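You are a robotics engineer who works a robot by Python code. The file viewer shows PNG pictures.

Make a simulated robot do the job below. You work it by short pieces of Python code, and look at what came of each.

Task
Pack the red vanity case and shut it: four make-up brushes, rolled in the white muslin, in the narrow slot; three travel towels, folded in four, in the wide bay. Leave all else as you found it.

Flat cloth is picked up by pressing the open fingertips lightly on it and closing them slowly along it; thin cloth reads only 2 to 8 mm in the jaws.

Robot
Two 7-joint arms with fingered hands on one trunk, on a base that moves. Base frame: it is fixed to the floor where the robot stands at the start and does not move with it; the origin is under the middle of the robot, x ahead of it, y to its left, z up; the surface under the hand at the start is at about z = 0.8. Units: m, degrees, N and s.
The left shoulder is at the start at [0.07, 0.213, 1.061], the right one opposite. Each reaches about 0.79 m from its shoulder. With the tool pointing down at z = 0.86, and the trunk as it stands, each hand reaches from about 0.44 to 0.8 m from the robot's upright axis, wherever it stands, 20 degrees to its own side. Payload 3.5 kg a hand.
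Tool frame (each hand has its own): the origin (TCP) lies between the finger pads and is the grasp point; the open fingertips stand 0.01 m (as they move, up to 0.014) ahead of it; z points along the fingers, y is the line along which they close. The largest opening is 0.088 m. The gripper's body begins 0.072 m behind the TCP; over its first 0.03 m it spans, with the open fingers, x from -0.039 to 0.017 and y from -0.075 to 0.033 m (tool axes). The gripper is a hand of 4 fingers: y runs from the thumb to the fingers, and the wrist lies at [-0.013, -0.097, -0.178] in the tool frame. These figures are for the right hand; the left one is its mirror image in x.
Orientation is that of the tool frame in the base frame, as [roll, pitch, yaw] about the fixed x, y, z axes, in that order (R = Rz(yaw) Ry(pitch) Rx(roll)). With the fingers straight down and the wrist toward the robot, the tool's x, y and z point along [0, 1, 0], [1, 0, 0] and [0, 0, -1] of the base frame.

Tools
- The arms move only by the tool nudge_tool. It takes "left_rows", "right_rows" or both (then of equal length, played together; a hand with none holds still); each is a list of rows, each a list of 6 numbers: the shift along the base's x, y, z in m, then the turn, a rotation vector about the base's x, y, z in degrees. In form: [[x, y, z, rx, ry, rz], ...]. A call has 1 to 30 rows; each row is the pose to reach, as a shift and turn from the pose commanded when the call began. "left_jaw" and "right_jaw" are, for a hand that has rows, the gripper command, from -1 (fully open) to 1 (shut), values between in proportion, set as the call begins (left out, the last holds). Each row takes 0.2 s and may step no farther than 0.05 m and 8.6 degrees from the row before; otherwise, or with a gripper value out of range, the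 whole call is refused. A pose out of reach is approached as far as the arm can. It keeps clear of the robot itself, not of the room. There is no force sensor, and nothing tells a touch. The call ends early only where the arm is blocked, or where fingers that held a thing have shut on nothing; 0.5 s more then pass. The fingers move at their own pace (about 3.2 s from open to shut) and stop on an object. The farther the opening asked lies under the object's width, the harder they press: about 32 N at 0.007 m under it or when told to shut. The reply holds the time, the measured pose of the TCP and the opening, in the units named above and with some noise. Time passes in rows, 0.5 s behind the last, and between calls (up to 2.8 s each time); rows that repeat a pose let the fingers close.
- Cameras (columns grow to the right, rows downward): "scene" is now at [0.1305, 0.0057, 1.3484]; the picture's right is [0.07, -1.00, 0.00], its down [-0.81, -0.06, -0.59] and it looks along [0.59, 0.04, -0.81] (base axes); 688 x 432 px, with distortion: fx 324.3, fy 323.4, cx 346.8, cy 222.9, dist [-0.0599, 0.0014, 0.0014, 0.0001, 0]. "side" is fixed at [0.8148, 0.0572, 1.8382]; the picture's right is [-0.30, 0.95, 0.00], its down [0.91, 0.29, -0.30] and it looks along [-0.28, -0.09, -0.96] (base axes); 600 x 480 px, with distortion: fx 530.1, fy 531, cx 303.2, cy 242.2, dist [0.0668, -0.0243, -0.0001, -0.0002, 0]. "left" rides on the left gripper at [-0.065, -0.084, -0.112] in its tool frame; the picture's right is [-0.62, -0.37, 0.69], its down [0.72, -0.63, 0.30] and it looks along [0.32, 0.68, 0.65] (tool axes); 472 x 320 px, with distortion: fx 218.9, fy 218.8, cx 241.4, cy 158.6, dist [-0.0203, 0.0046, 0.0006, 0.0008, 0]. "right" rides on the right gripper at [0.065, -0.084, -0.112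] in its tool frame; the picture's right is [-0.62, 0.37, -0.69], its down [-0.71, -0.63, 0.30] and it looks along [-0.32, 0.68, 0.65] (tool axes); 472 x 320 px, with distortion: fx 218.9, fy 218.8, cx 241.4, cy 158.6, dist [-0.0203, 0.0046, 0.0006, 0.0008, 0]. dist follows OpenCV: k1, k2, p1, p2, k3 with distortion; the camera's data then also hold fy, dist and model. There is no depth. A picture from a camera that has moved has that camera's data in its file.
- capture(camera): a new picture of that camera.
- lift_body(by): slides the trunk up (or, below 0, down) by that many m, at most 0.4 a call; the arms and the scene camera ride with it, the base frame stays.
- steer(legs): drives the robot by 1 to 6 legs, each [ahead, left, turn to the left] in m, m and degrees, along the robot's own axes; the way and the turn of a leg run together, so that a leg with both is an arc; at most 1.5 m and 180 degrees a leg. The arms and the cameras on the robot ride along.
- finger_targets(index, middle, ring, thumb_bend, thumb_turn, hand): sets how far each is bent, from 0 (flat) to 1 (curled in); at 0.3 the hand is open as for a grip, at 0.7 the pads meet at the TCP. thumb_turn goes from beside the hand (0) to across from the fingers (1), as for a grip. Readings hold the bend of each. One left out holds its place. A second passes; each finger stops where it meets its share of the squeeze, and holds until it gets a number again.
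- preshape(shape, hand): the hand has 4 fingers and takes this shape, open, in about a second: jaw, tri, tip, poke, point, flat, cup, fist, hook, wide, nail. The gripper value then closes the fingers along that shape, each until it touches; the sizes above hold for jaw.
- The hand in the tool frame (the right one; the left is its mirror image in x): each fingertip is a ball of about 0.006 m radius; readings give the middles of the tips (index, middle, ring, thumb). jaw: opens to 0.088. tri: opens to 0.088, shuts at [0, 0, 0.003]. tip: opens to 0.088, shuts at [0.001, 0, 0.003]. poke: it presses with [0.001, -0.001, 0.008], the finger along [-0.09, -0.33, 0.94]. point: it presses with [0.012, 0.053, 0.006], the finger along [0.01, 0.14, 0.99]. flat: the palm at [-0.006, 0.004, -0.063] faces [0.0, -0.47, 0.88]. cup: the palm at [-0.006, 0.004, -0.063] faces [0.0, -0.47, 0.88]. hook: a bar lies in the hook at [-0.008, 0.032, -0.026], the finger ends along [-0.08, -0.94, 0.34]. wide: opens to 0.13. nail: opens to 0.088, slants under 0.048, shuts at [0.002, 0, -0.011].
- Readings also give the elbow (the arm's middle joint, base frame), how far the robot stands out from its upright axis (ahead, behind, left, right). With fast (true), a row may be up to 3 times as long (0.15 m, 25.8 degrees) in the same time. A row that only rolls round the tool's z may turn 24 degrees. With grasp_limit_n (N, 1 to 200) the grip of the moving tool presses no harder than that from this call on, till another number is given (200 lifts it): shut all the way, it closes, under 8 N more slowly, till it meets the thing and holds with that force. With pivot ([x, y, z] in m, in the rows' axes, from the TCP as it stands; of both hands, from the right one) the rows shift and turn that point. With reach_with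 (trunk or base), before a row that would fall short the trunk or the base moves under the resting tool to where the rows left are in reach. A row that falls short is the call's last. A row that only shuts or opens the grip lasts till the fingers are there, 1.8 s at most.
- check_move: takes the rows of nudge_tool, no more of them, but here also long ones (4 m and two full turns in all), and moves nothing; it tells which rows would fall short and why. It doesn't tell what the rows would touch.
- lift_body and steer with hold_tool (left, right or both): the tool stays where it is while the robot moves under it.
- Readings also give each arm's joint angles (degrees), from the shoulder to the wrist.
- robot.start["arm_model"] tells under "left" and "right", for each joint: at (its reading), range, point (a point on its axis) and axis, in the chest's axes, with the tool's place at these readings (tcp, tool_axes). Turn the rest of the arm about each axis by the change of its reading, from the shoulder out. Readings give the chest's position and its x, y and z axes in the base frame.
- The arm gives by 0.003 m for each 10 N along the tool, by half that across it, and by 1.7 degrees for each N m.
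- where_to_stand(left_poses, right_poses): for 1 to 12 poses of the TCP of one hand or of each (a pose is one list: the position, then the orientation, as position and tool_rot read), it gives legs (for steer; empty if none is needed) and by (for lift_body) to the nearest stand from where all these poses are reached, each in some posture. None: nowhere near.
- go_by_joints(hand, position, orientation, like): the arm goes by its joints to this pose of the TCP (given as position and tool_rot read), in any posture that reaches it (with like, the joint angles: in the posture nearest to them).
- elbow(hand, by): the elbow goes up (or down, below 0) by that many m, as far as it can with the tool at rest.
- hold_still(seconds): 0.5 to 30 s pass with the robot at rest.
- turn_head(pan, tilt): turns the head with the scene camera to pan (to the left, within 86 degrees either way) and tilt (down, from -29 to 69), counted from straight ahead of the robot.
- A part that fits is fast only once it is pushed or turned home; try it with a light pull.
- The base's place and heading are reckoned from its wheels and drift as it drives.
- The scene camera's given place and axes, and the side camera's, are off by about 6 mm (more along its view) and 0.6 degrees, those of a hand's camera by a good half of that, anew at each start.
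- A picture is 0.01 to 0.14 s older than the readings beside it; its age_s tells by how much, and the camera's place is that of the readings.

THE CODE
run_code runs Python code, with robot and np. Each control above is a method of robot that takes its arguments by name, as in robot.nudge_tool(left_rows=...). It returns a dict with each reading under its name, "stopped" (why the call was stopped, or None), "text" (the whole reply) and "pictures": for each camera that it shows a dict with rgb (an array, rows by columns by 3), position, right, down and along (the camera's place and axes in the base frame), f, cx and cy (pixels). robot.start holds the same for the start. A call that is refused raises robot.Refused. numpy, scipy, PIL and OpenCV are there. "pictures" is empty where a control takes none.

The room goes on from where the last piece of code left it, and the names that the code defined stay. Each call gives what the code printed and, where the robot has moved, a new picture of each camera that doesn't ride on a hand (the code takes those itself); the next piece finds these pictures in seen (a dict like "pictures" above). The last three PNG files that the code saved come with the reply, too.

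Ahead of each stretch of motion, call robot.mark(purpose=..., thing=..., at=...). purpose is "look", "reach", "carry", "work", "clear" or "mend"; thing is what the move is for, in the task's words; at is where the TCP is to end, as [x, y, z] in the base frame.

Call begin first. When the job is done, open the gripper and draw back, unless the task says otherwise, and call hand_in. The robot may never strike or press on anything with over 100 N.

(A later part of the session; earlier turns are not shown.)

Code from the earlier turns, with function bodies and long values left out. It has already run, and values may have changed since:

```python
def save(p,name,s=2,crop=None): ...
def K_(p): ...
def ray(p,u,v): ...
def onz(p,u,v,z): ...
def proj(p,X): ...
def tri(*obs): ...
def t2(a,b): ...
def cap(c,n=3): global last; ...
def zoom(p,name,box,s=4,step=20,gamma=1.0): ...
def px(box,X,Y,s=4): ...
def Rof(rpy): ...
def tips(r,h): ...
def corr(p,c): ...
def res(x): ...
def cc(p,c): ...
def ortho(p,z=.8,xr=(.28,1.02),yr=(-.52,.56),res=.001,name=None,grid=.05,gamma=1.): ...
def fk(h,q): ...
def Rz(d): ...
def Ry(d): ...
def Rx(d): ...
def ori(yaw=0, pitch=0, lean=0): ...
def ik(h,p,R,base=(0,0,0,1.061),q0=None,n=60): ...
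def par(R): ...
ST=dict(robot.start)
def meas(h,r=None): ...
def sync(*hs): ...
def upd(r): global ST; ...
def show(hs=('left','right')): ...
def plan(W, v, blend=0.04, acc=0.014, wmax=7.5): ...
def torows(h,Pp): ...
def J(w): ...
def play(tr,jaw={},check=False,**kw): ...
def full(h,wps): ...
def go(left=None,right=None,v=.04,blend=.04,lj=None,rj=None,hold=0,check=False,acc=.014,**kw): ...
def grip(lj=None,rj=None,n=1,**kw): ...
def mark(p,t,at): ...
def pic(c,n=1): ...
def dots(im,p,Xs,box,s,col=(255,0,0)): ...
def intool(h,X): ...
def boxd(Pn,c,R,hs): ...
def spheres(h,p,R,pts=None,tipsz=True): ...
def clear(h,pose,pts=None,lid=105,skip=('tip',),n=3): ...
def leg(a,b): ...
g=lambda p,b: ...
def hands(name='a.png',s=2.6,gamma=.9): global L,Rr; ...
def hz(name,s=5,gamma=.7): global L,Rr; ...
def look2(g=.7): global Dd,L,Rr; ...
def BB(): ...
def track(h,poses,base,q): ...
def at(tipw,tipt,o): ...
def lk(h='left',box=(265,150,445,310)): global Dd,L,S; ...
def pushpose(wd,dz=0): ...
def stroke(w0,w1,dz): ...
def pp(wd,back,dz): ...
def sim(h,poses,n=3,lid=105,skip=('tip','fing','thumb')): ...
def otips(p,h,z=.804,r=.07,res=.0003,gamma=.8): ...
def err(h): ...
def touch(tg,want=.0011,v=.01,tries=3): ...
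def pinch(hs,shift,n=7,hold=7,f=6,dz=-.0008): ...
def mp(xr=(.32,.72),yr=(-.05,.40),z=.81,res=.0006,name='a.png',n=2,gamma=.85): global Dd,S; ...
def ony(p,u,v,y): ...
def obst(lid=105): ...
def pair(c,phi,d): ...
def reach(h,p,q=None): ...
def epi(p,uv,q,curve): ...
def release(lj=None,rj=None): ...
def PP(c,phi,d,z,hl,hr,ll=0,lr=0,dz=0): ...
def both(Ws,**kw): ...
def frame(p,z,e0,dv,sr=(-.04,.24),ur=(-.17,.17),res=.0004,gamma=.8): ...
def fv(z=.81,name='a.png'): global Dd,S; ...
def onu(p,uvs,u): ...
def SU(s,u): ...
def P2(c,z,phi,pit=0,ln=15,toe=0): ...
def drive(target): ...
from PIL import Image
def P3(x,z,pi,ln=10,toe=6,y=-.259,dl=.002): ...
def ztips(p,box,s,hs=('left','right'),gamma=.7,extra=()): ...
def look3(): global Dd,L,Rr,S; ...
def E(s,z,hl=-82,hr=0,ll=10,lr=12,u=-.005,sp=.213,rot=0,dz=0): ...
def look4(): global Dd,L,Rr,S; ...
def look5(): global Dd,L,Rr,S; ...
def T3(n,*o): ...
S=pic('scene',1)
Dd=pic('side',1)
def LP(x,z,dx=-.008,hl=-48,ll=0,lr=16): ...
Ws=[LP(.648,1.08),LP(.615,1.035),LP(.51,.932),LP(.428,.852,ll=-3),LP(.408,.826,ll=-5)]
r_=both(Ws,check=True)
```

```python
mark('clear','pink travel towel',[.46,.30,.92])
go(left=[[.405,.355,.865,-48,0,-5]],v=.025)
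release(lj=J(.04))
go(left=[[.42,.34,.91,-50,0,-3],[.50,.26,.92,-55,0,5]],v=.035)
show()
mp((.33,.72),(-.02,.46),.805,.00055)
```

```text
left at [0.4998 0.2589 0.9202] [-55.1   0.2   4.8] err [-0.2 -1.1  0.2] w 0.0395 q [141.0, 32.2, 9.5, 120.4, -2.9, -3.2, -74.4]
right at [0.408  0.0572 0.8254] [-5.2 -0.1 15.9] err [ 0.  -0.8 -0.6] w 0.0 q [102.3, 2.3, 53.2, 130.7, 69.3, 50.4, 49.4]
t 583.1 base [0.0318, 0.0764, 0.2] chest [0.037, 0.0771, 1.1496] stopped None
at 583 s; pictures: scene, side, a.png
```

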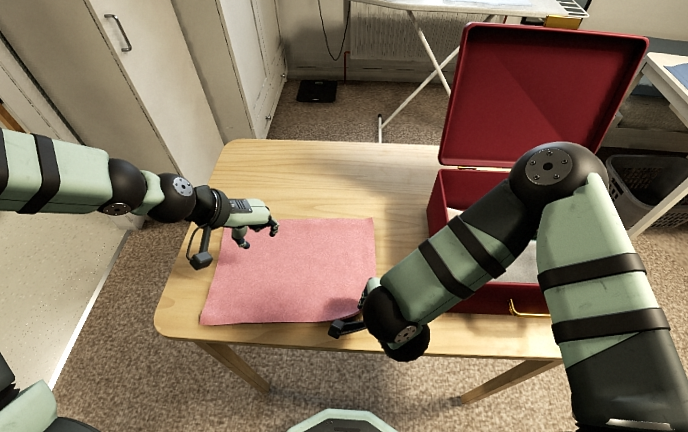

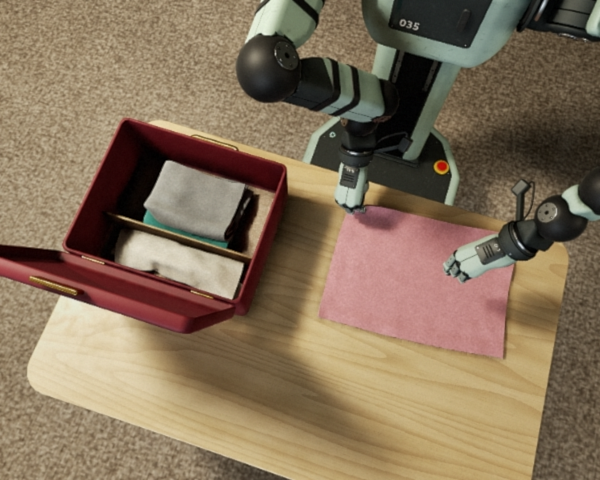

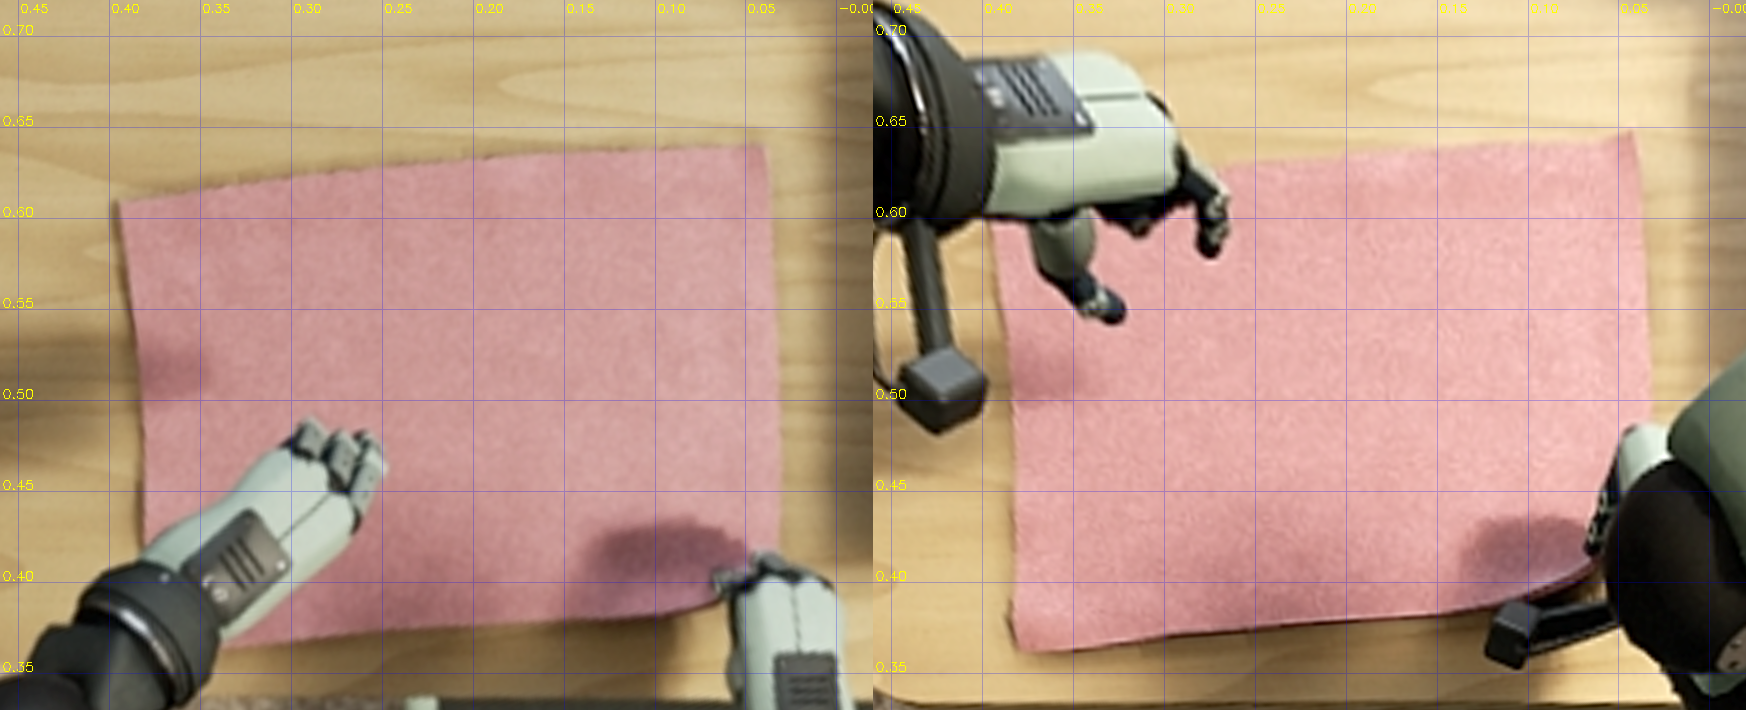

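```python
o=[-75,0,8]
W=[[.58,.14,.90,-68,0,7],[.623,.058,.85]+o]
sim('left',W+[[.625,.055,.814]+o]);r_=go(left=W+[[.625,.055,.814]+o],check=True)
mark('reach','pink travel towel',[.625,.055,.815])
if 'every row' in r_['text']: go(left=W,v=[.045,.03],blend=.05,lj=J(.036))
show(['left'])
L=pic('left',2)
Image.fromarray(np.concatenate([zoom(L,None,(200,120,380,280),5,step=10,gamma=.9),otips(L,'left',.806,.06,.00015)[:800]],1)).save('a.png')
```

```text
left [0.58, 0.14, 0.9, -68.0, 0.0, 7.0] e 0.0 [122, 14, 24, 94, -5, -12, -71] elb [0.36 0.35 1.28] (0.138, 'table', 'thumb2')
left [0.623, 0.058, 0.85, -75.0, 0.0, 8.0] e 0.0 [106, 0, 28, 68, -6, -20, -72] elb [0.39 0.28 1.21] (0.087, 'table', 'thumb2')
left [0.625, 0.055, 0.814, -75.0, 0.0, 8.0] e 0.0001 [100, -1, 28, 63, -6, -19, -73] elb [0.4  0.27 1.18] (0.051, 'table', 'thumb2')
10 rows; every row is in reach
left fingertips at the last pose, as now bent (base frame): [[0.632, 0.029, 0.811], [0.625, 0.058, 0.855], [0.637, 0.064, 0.863], [0.618, 0.081, 0.811]]
left at [0.6224 0.0565 0.8498] [-74.9   0.1   7.7] err [-0.6 -1.5 -0.2] w 0.0351 q [107.7, 0.1, 27.2, 70.6, -6.6, -18.8, -70.3]
t 585.3 base [0.0318, 0.0764, 0.2] chest [0.0377, 0.076, 1.1497] stopped None
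at 585 s; pictures: scene, side, a.png
```

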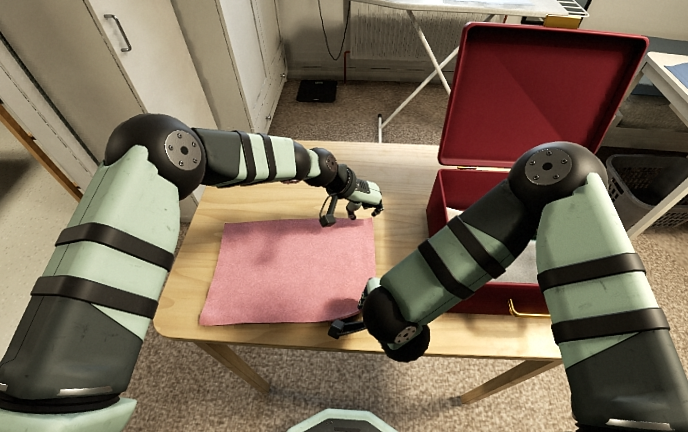

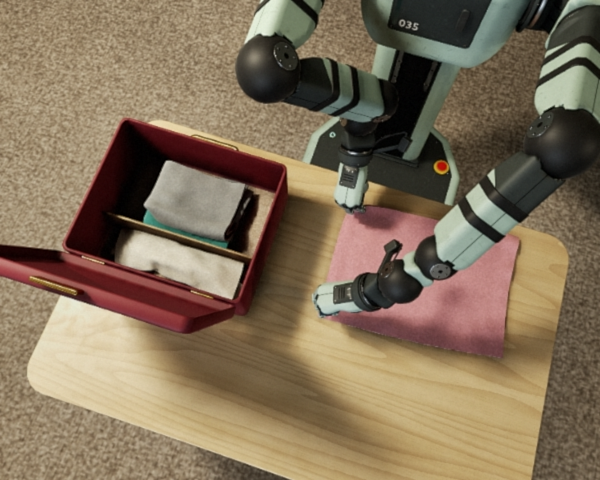

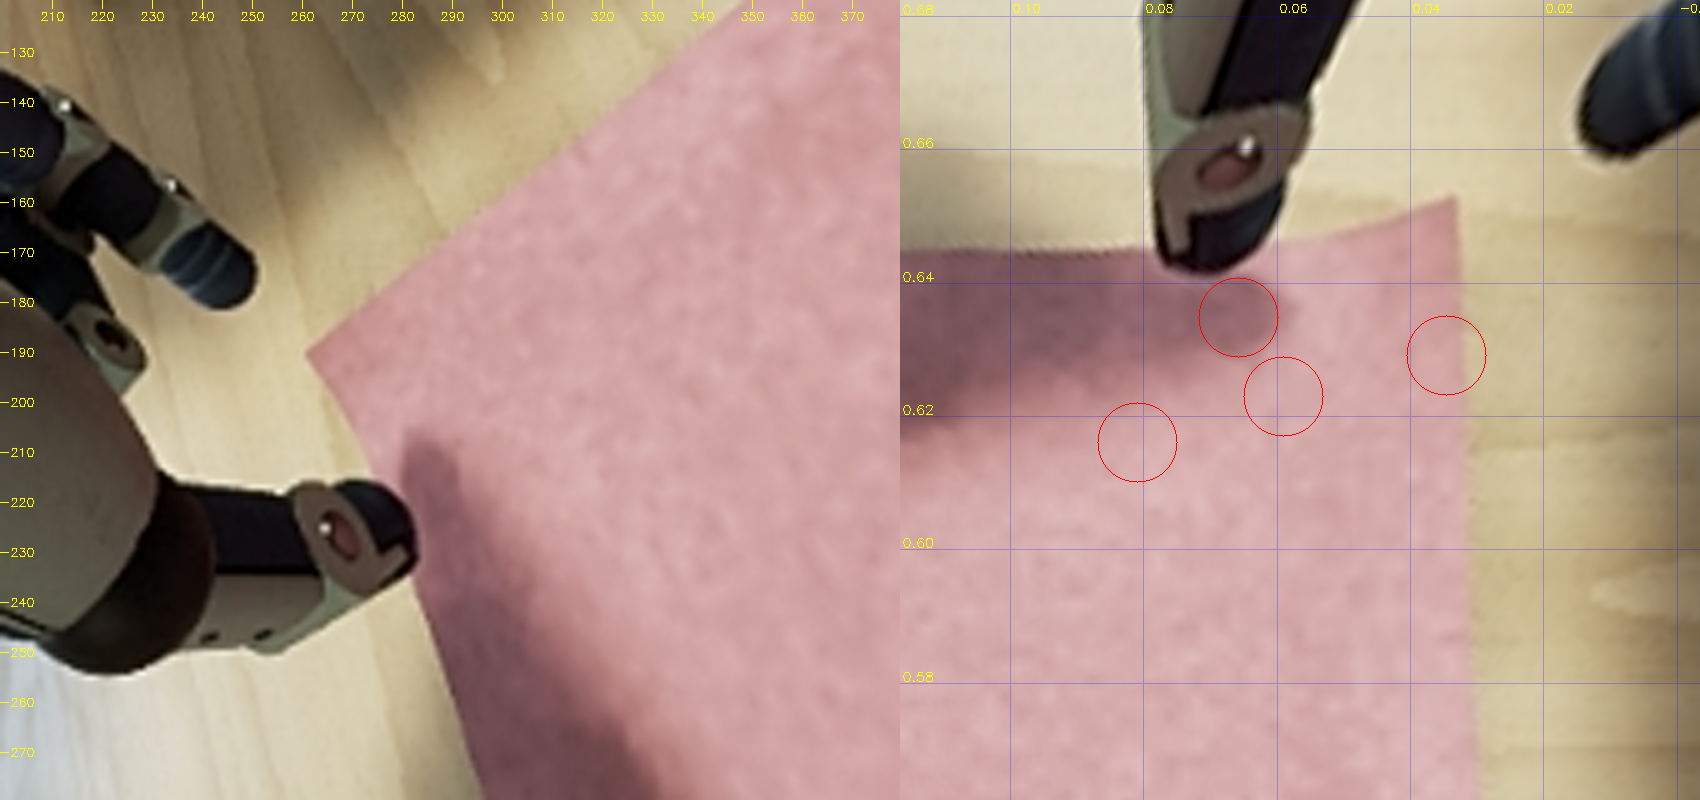

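```python
o=[-84,0,8]
go(left=[[.631,.0585,.828]+o],v=.02)
touch({'left':[.631,.0585,.8155]+o},v=.01)
mark('work','pink travel towel',[.63,.074,.815])
pinch(['left'],-0.015,n=7,hold=4,f=7)
show(['left']);print(ST['left_fingertips'])
L=pic('left',2)
zoom(L,'a.png',(180,120,360,280),5,step=10,gamma=.9);
```

```text
{'left': (np.float64(0.8164), np.float64(0.9))}
left at [0.6292 0.0731 0.8166] [-84.    0.2   7.8] err [-0.2 -0.3  1.9] w 0.0 q [99.9, 0.4, 24.2, 60.1, -13.2, -27.6, -77.9]
t 590.7 base [0.0318, 0.0764, 0.2] chest [0.037, 0.0759, 1.1496] stopped None
[[-0.0032, 0.0035, 0.0033], [0.0077, -0.0031, -0.0465], [0.0212, -0.0059, -0.0509], [0.0017, -0.0086, 0.003]]
at 591 s; pictures: scene, side, a.png
```

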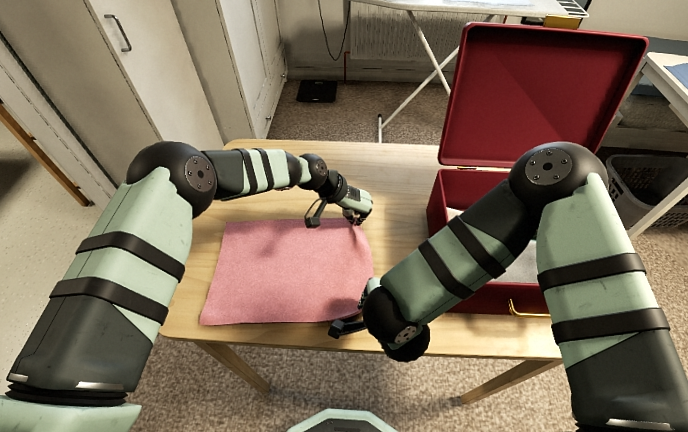

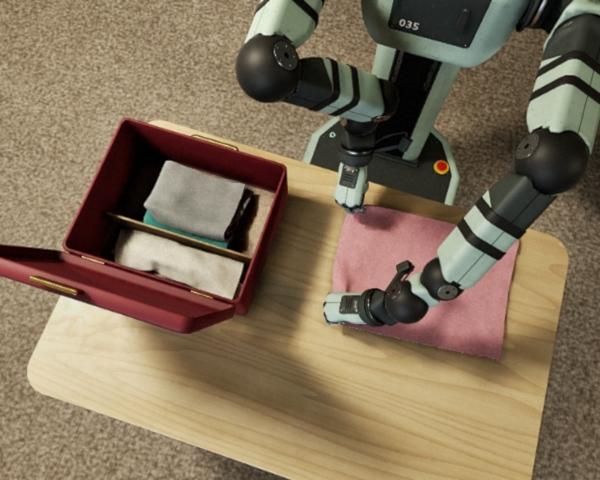

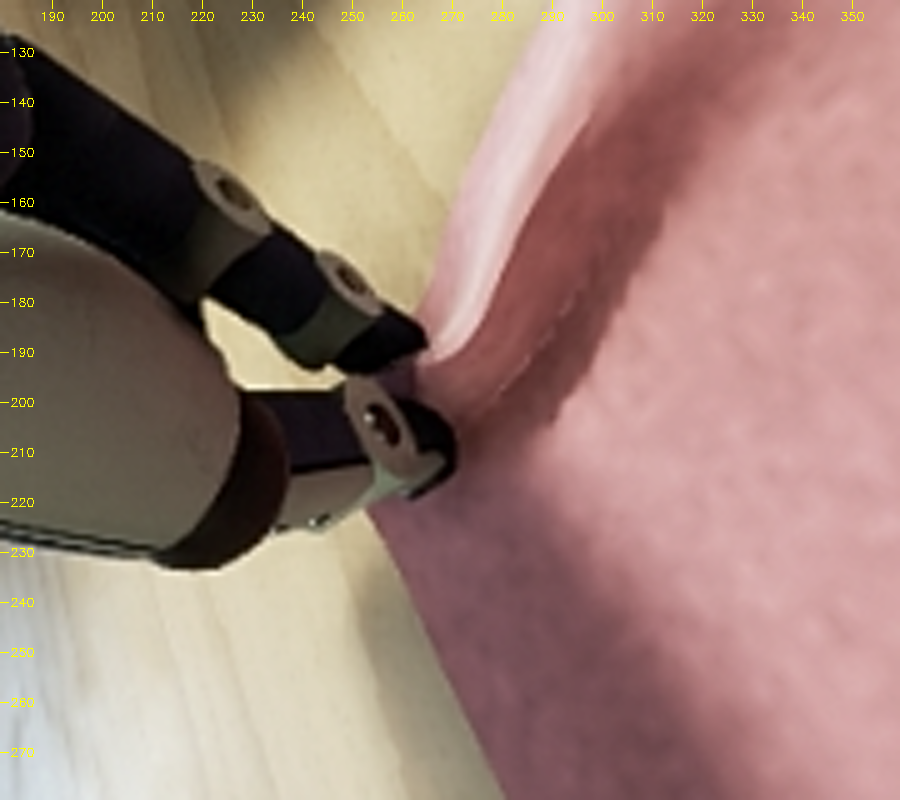

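```python
e0=np.array([.4865,.3845]);ph=-85.6;dv=np.array([np.cos(np.radians(ph)),np.sin(np.radians(ph))]);uv_=np.array([-dv[1],dv[0]])
def F(s,z,hr,lr,hl=-84,ll=6,ul=.115,ur=-.113,ds=0): return SU(s,ul)+[z,hl,0,ll],SU(s+ds,ur)+[z+.002,hr,0,lr]
W8=[F(.30,.868,5,14,ur=-.11),F(.25,.925,22,12),F(.185,.952,38,8),F(.11,.905,52,5,ll=4)]
W9=[F(.06,.86,58,3,ll=3),F(.025,.824,62,2,ll=2)]
sim('left',[w[0] for w in W8+W9]);sim('right',[w[1] for w in W8+W9]);r_=both(W8+W9,check=True)
```

```text
left [0.624, 0.094, 0.868, -84.0, 0.0, 6.0] e 0.0002 [107, 4, 25, 65, -14, -32, -76] elb [0.39 0.3  1.21] (0.063, 'table', 'thumb2')
left [0.62, 0.144, 0.925, -84.0, 0.0, 6.0] e 0.0 [117, 11, 22, 72, -15, -37, -77] elb [0.37 0.33 1.26] (0.117, 'table', 'thumb2')
left [0.615, 0.209, 0.952, -84.0, 0.0, 6.0] e 0.0 [122, 18, 18, 76, -17, -42, -81] elb [0.36 0.37 1.28] (0.168, 'table', 'thumb2')
left [0.61, 0.284, 0.905, -84.0, 0.0, 4.0] e 0.0 [116, 25, 14, 71, -20, -46, -87] elb [0.36 0.41 1.24] (0.143, 'table', 'thumb2')
left [0.606, 0.333, 0.86, -84.0, 0.0, 3.0] e 0.0 [107, 29, 14, 63, -23, -50, -90] elb [0.36 0.43 1.2 ] (0.098, 'table', 'thumb2')
left [0.603, 0.368, 0.824, -84.0, 0.0, 2.0] e 0.0 [98, 32, 17, 52, -25, -55, -92] elb [0.36 0.44 1.16] (0.062, 'table', 'thumb2')
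right [0.4, 0.077, 0.87, 5.0, 0.0, 14.0] e 0.0001 [109, 7, 60, 134, 64, 43, 34] elb [ 0.39 -0.15  1.23] (0.068, 'table', 'palm')
right [0.393, 0.127, 0.927, 22.0, 0.0, 12.0] e 0.0 [115, 10, 70, 132, 57, 29, 11] elb [ 0.37 -0.16  1.27] (0.112, 'lwall', 'flange')
right [0.388, 0.191, 0.954, 38.0, 0.0, 8.0] e 0.0 [116, 3, 76, 121, 52, 19, -8] elb [ 0.37 -0.13  1.28] (0.167, 'table', 'palm')
right [0.382, 0.266, 0.907, 52.0, 0.0, 5.0] e 0.0 [109, -9, 71, 104, 43, 18, -28] elb [ 0.38 -0.06  1.23] (0.144, 'table', 'palm')
right [0.378, 0.316, 0.862, 58.0, 0.0, 3.0] e 0.0 [103, -20, 67, 91, 38, 16, -37] elb [ 0.37 -0.01  1.2 ] (0.099, 'table', 'palm')
right [0.376, 0.351, 0.826, 62.0, 0.0, 2.0] e 0.0002 [80, -21, 80, 76, 47, 25, -64] elb [ 0.36 -0.    1.1 ] (0.064, 'table', 'palm')
14 rows; every row is in reach
left fingertips at the last pose, as now bent (base frame): [[0.603, 0.364, 0.82], [0.608, 0.371, 0.87], [0.621, 0.376, 0.877], [0.605, 0.377, 0.821]]
right fingertips at the last pose, as now bent (base frame): [[0.37, 0.352, 0.824], [0.383, 0.345, 0.874], [0.395, 0.337, 0.88], [0.377, 0.344, 0.823]]
at 591 s; pictures: scene, side
```

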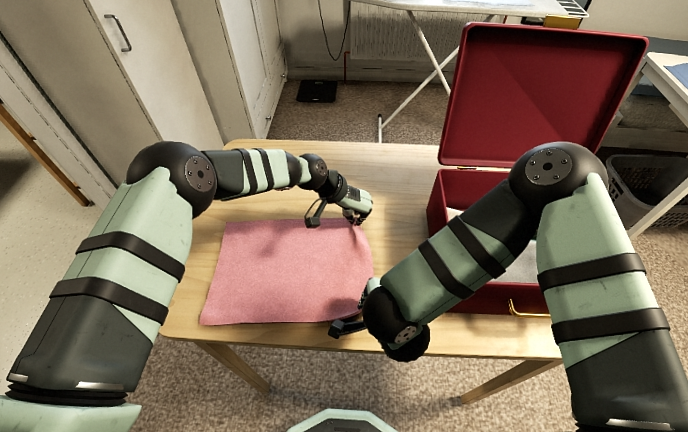

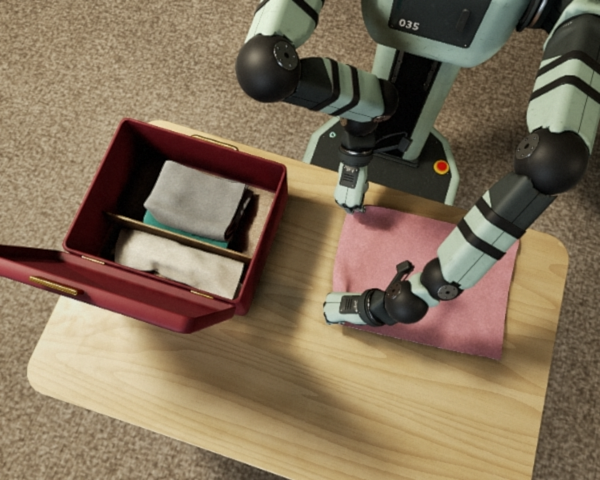

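```python
mark('work','pink travel towel',W9[-1][1][:3])
both(W8,v=.026,blend=.03,acc=.008)
show();print(ST['left_fingertips'],ST['right_fingertips'])
fv(.805);hands('b.png')
```

```text
left at [0.6093 0.2829 0.9052] [-83.9  -0.1   4.2] err [-0.3 -0.7  0.2] w 0.0 q [117.8, 25.4, 13.6, 73.8, -19.1, -44.8, -87.9]
right at [0.3824 0.2662 0.9066] [51.9 -0.1  5.1] err [ 0.1  0.  -0.4] w 0.0 q [110.1, -9.7, 71.3, 105.6, 42.9, 18.3, -26.1]
t 595.1 base [0.0318, 0.0764, 0.2] chest [0.0377, 0.0778, 1.1491] stopped None
[[-0.0028, 0.0047, 0.004], [0.0068, -0.0024, -0.0489], [0.0208, -0.0044, -0.055], [0.0028, -0.0096, 0.0029]] [[0.0061, -0.0016, 0.0025], [-0.0068, -0.0021, -0.0493], [-0.0208, -0.0033, -0.055], [-0.0042, -0.0035, 0.0018]]
at 595 s; pictures: scene, side, a.png, b.png
```

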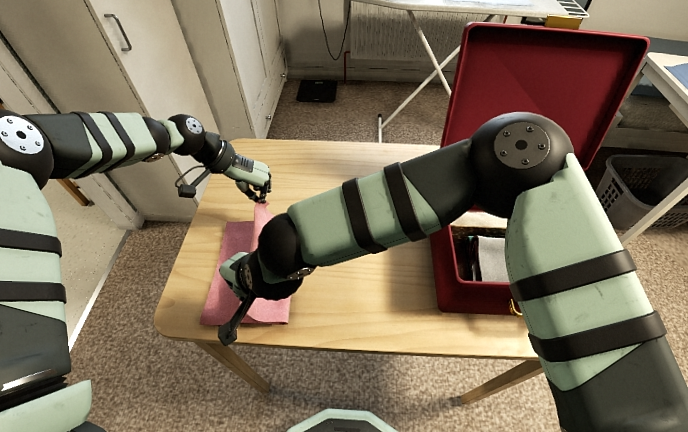

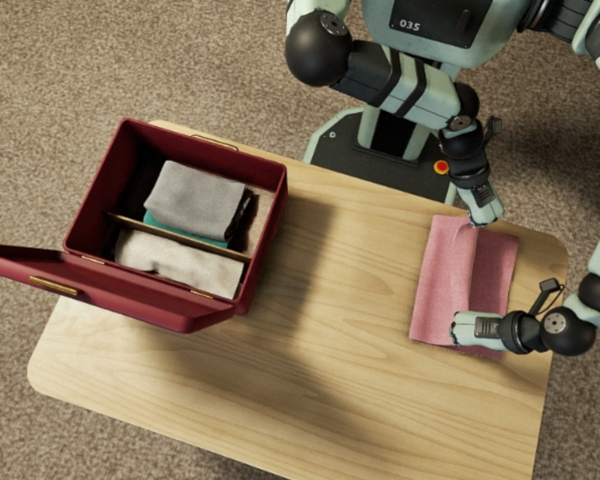

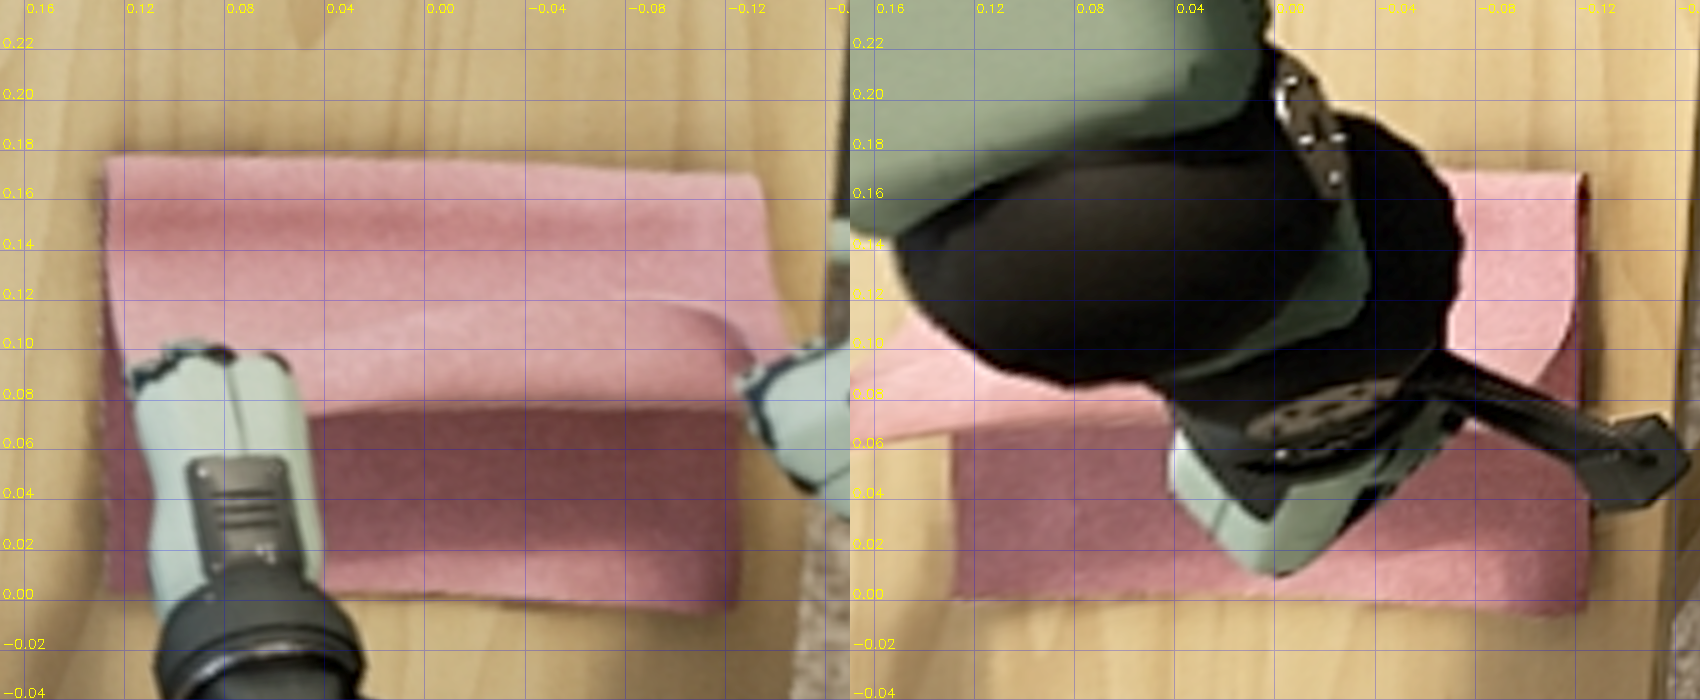

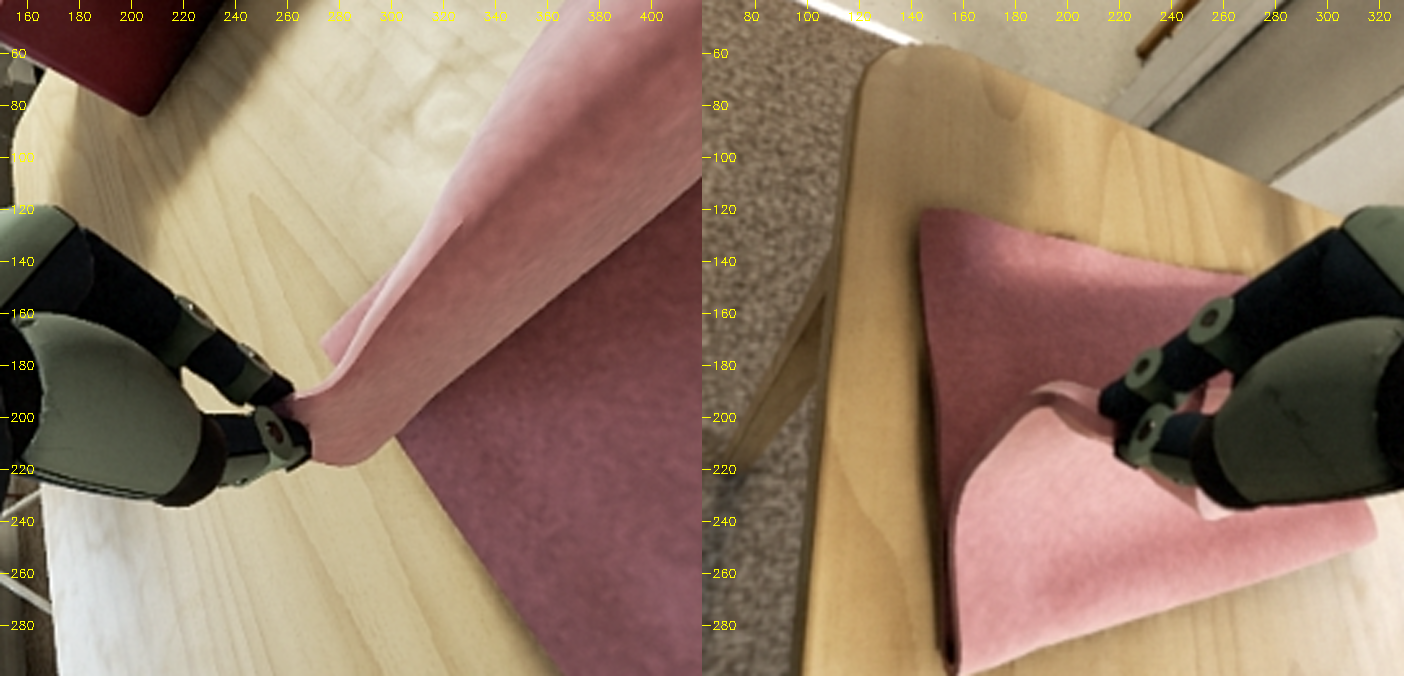

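```python
W9=[F(.062,.862,58,3,ll=3,ur=-.115),F(.028,.826,62,2,ll=2,ur=-.116,ds=-.004)]
both(W9,v=.02,blend=.02,acc=.008)
show()
fv(.81);hands('b.png')
```

```text
left at [0.6035 0.3647 0.8267] [-83.9   0.1   1.8] err [ 0.2 -0.7  0.7] w 0.0 q [101.5, 31.8, 14.9, 56.9, -24.1, -53.2, -92.7]
right at [0.3731 0.3521 0.8277] [62.3 -0.2  2.1] err [ 0.4  0.4 -0.3] w 0.0 q [88.1, -23.3, 72.1, 78.8, 41.9, 20.5, -54.4]
t 597.3 base [0.0318, 0.0764, 0.2] chest [0.0377, 0.0785, 1.1501] stopped None
at 597 s; pictures: scene, side, a.png, b.png
```

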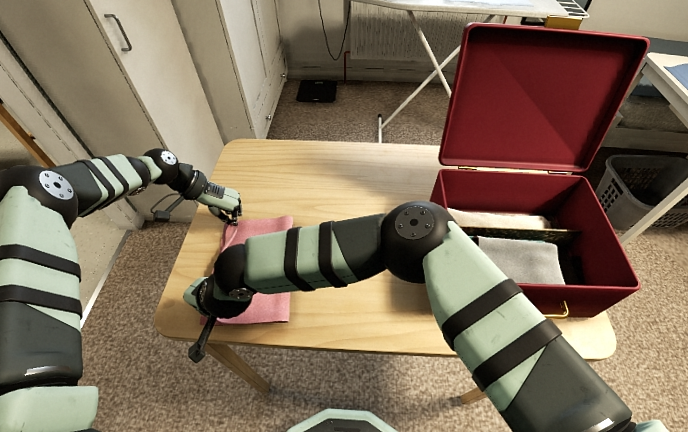

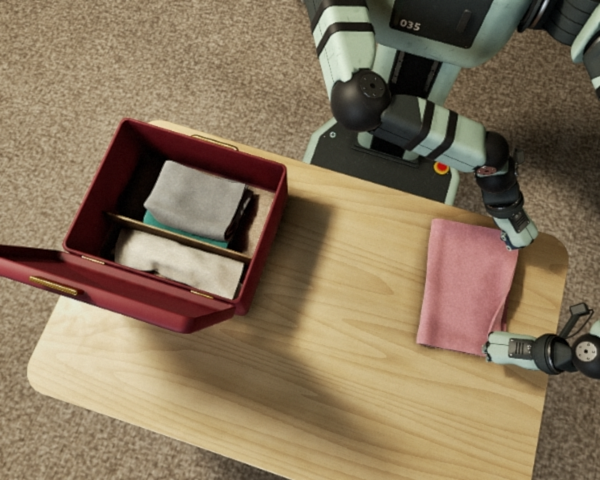

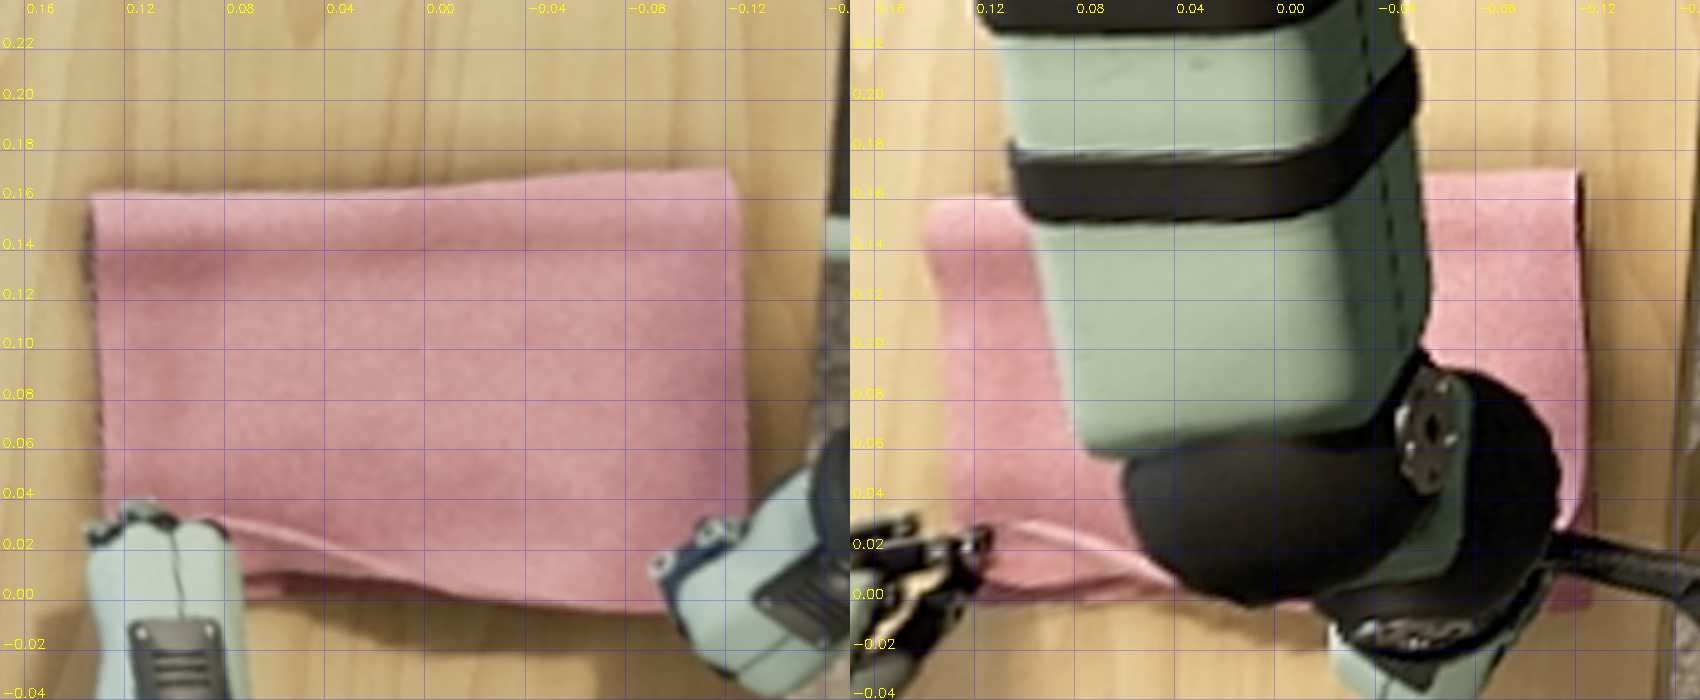

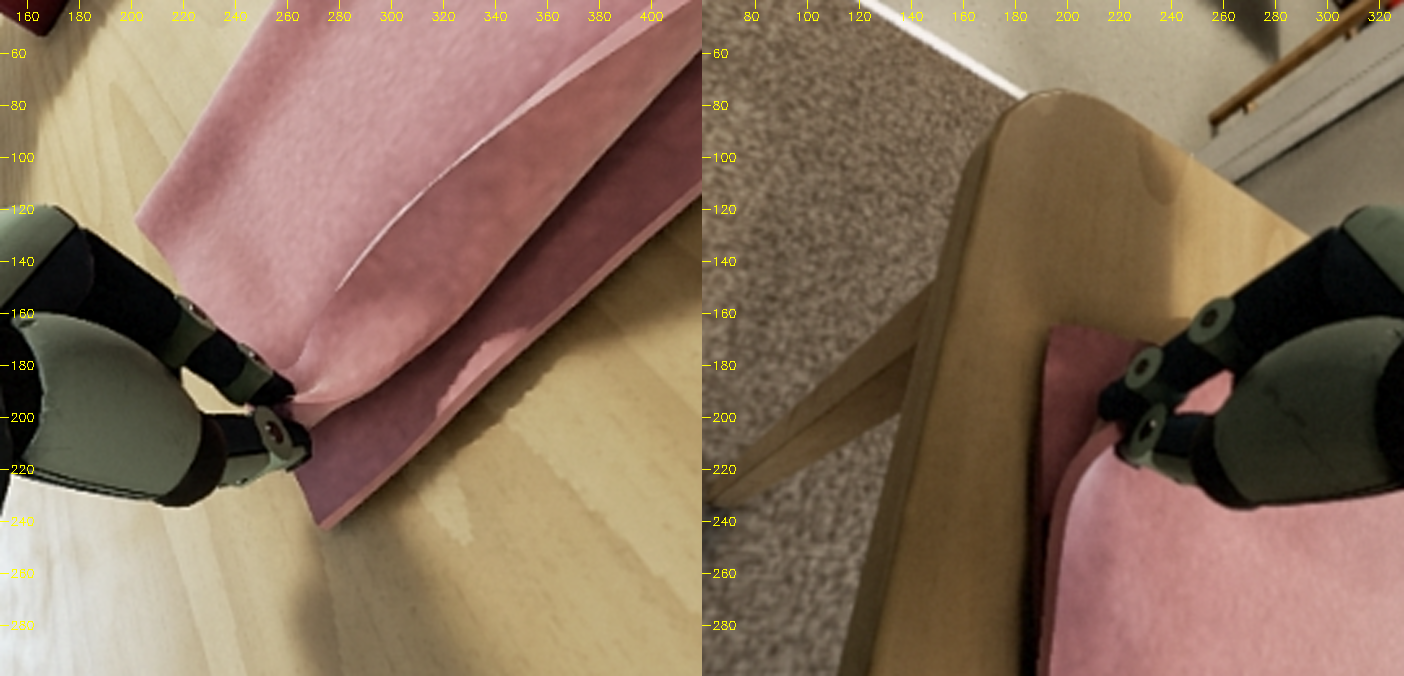

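```python
hd=ph+90
WL=[SU(.005,.115)+[.838,-84,0,2],SU(-.02,.11)+[.89,-70,0,0],SU(-.012,.055)+[.905,-30,0,-8],SU(.01,0)+[.87,hd,0,-15]]
WR=[SU(.008,-.118)+[.842,62,0,2],SU(.03,-.115)+[.89,52,0,5],SU(.14,-.06)+[.895,22,0,13],SU(.146,0)+[.87,hd,0,15]]
sim('left',WL);sim('right',WR);r_=go(left=WL,right=WR,check=True)
if 'every row' in r_['text']:
    go(left=[SU(.039,.115)+[.824]],v=.008)
    mark('clear','pink travel towel',WR[-1][:3])
    release(lj=J(.03),rj=J(.03))
    go(left=WL,right=WR,v=[.025,.04,.04,.04],blend=[.015,.04,.04],acc=.012,lj=J(.056),rj=J(.056))
show()
fv(.81);hands('b.png')
```

```text
left [0.602, 0.388, 0.838, -84.0, 0.0, 2.0] e 0.0001 [100, 34, 17, 51, -25, -58, -93] elb [0.35 0.45 1.17] (0.066, 'table', 'thumb2')
left [0.595, 0.413, 0.89, -70.0, 0.0, 0.0] e 0.0 [114, 38, 11, 64, -20, -52, -85] elb [0.33 0.47 1.22] (0.086, 'table', 'thumb2')
left [0.54, 0.401, 0.905, -30.0, 0.0, -8.0] e 0.0 [137, 46, 2, 99, -3, -19, -63] elb [0.26 0.5  1.28] (0.131, 'table', 'palm')
left [0.487, 0.375, 0.87, 4.4, 0.0, -15.0] e 0.0 [141, 54, 0, 122, 5, 17, -38] elb [0.23 0.53 1.27] (0.103, 'table', 'palm')
right [0.369, 0.367, 0.842, 62.0, 0.0, 2.0] e 0.0055 [65, -21, 99, 73, 56, 39, -82] elb [ 0.34 -0.    1.04] (0.068, 'table', 'palm')
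right [0.374, 0.346, 0.89, 52.0, 0.0, 5.0] e 0.0039 [75, -21, 100, 79, 68, 38, -57] elb [ 0.36 -0.01  1.08] (0.089, 'table', 'palm')
right [0.437, 0.24, 0.895, 22.0, 0.0, 13.0] e 0.0 [72, -4, 105, 96, 82, 48, -22] elb [ 0.38 -0.09  1.07] (0.072, 'lwall', 'upper')
right [0.498, 0.239, 0.87, 4.4, 0.0, 15.0] e 0.0 [71, -6, 103, 82, 76, 54, -18] elb [ 0.38 -0.07  1.06] (0.07, 'front', 'upper')
17 rows; every row is in reach
left fingertips at the last pose, as now bent (base frame): [[0.491, 0.371, 0.867], [0.484, 0.393, 0.916], [0.48, 0.408, 0.918], [0.478, 0.375, 0.866]]
right fingertips at the last pose, as now bent (base frame): [[0.496, 0.245, 0.869], [0.497, 0.219, 0.915], [0.497, 0.204, 0.917], [0.494, 0.235, 0.867]]
left at [0.4869 0.3738 0.8698] [  4.4   0.1 -15.1] err [-0.4 -0.7 -0.2] w 0.0564 q [143.0, 55.9, -0.1, 123.7, 6.6, 17.9, -39.1]
right at [0.4976 0.2389 0.8689] [ 4.6  0.1 15.1] err [-0.1 -0.  -1.1] w 0.0551 q [85.3, -6.9, 86.1, 85.8, 68.6, 40.8, -4.1]
t 603.6 base [0.0318, 0.0764, 0.2] chest [0.0371, 0.0782, 1.1497] stopped None
at 604 s; pictures: scene, side, a.png, b.png
```

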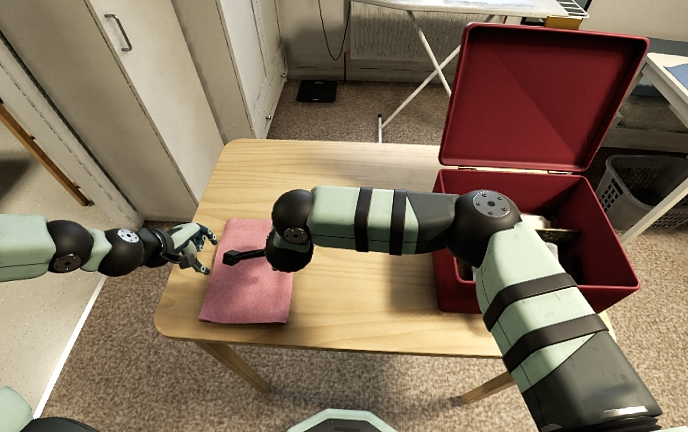

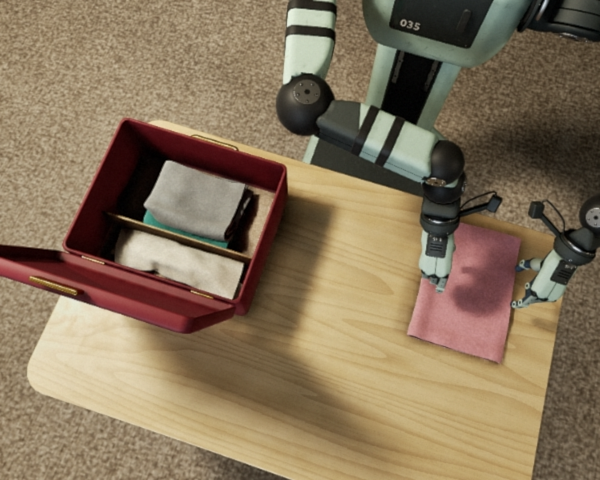

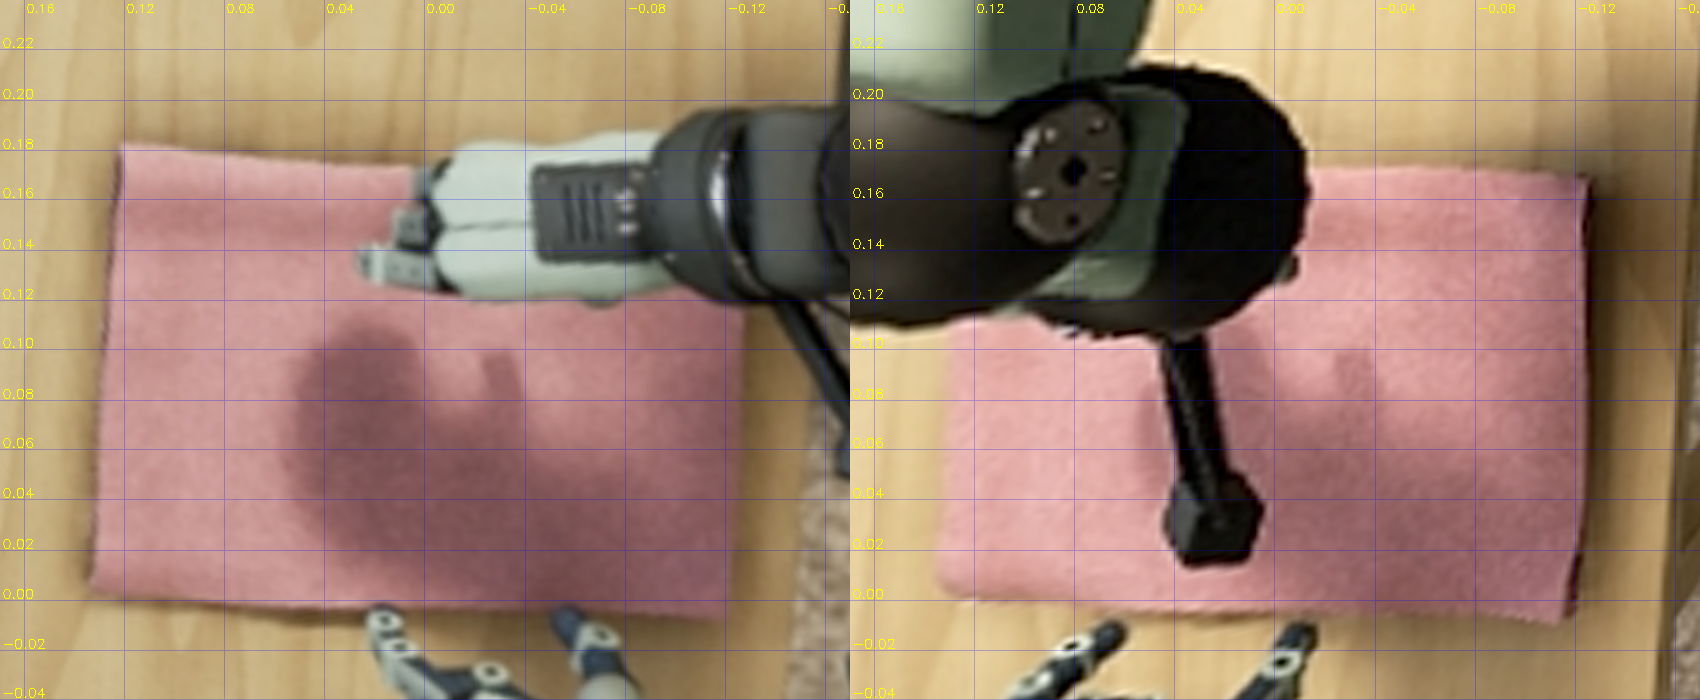

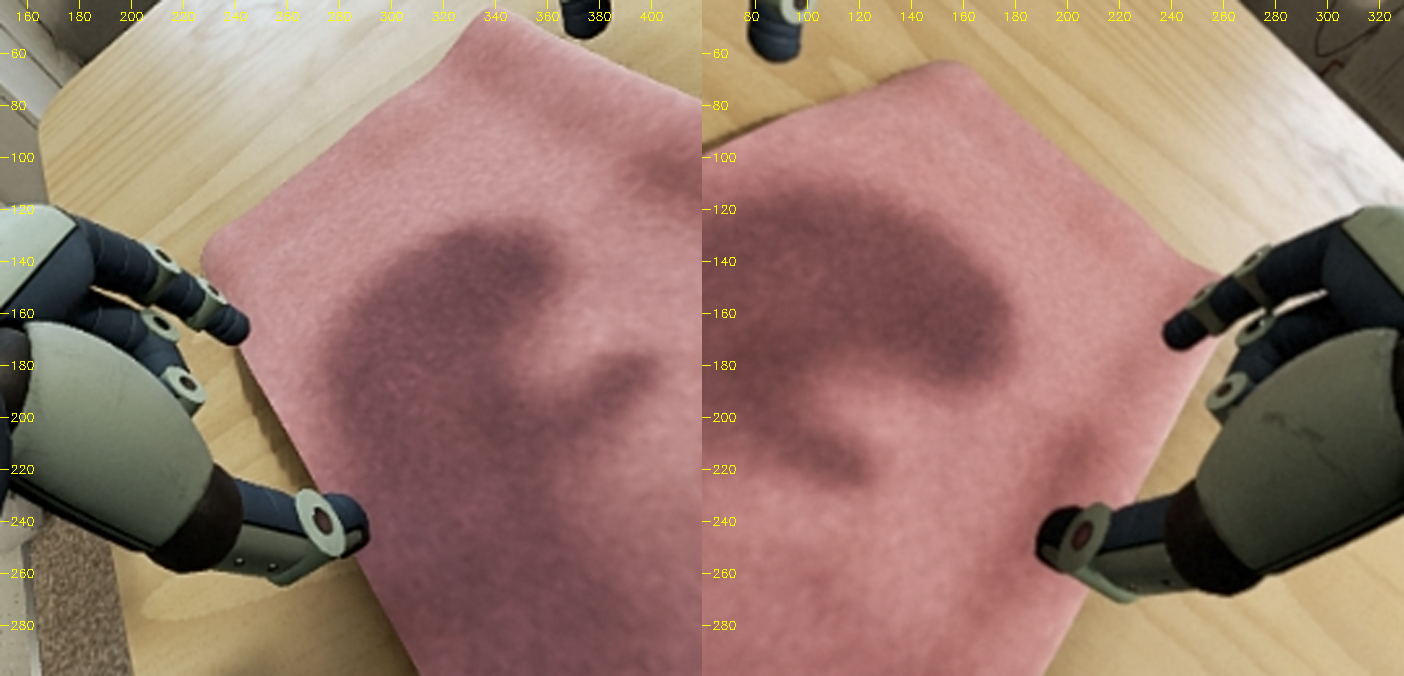

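```python
Rr=pic('right',3);Dd=pic('side',3);S=pic('scene',3)
Image.fromarray(np.concatenate([zoom(Rr,None,(120,45,190,115),9,step=10,gamma=1.),zoom(Dd,None,(460,310,530,380),9,step=10,gamma=1.),zoom(S,None,(200,190,270,260),9,step=10,gamma=1.)],1)).save('a.png')
```

```text
at 604 s; pictures: a.png
```

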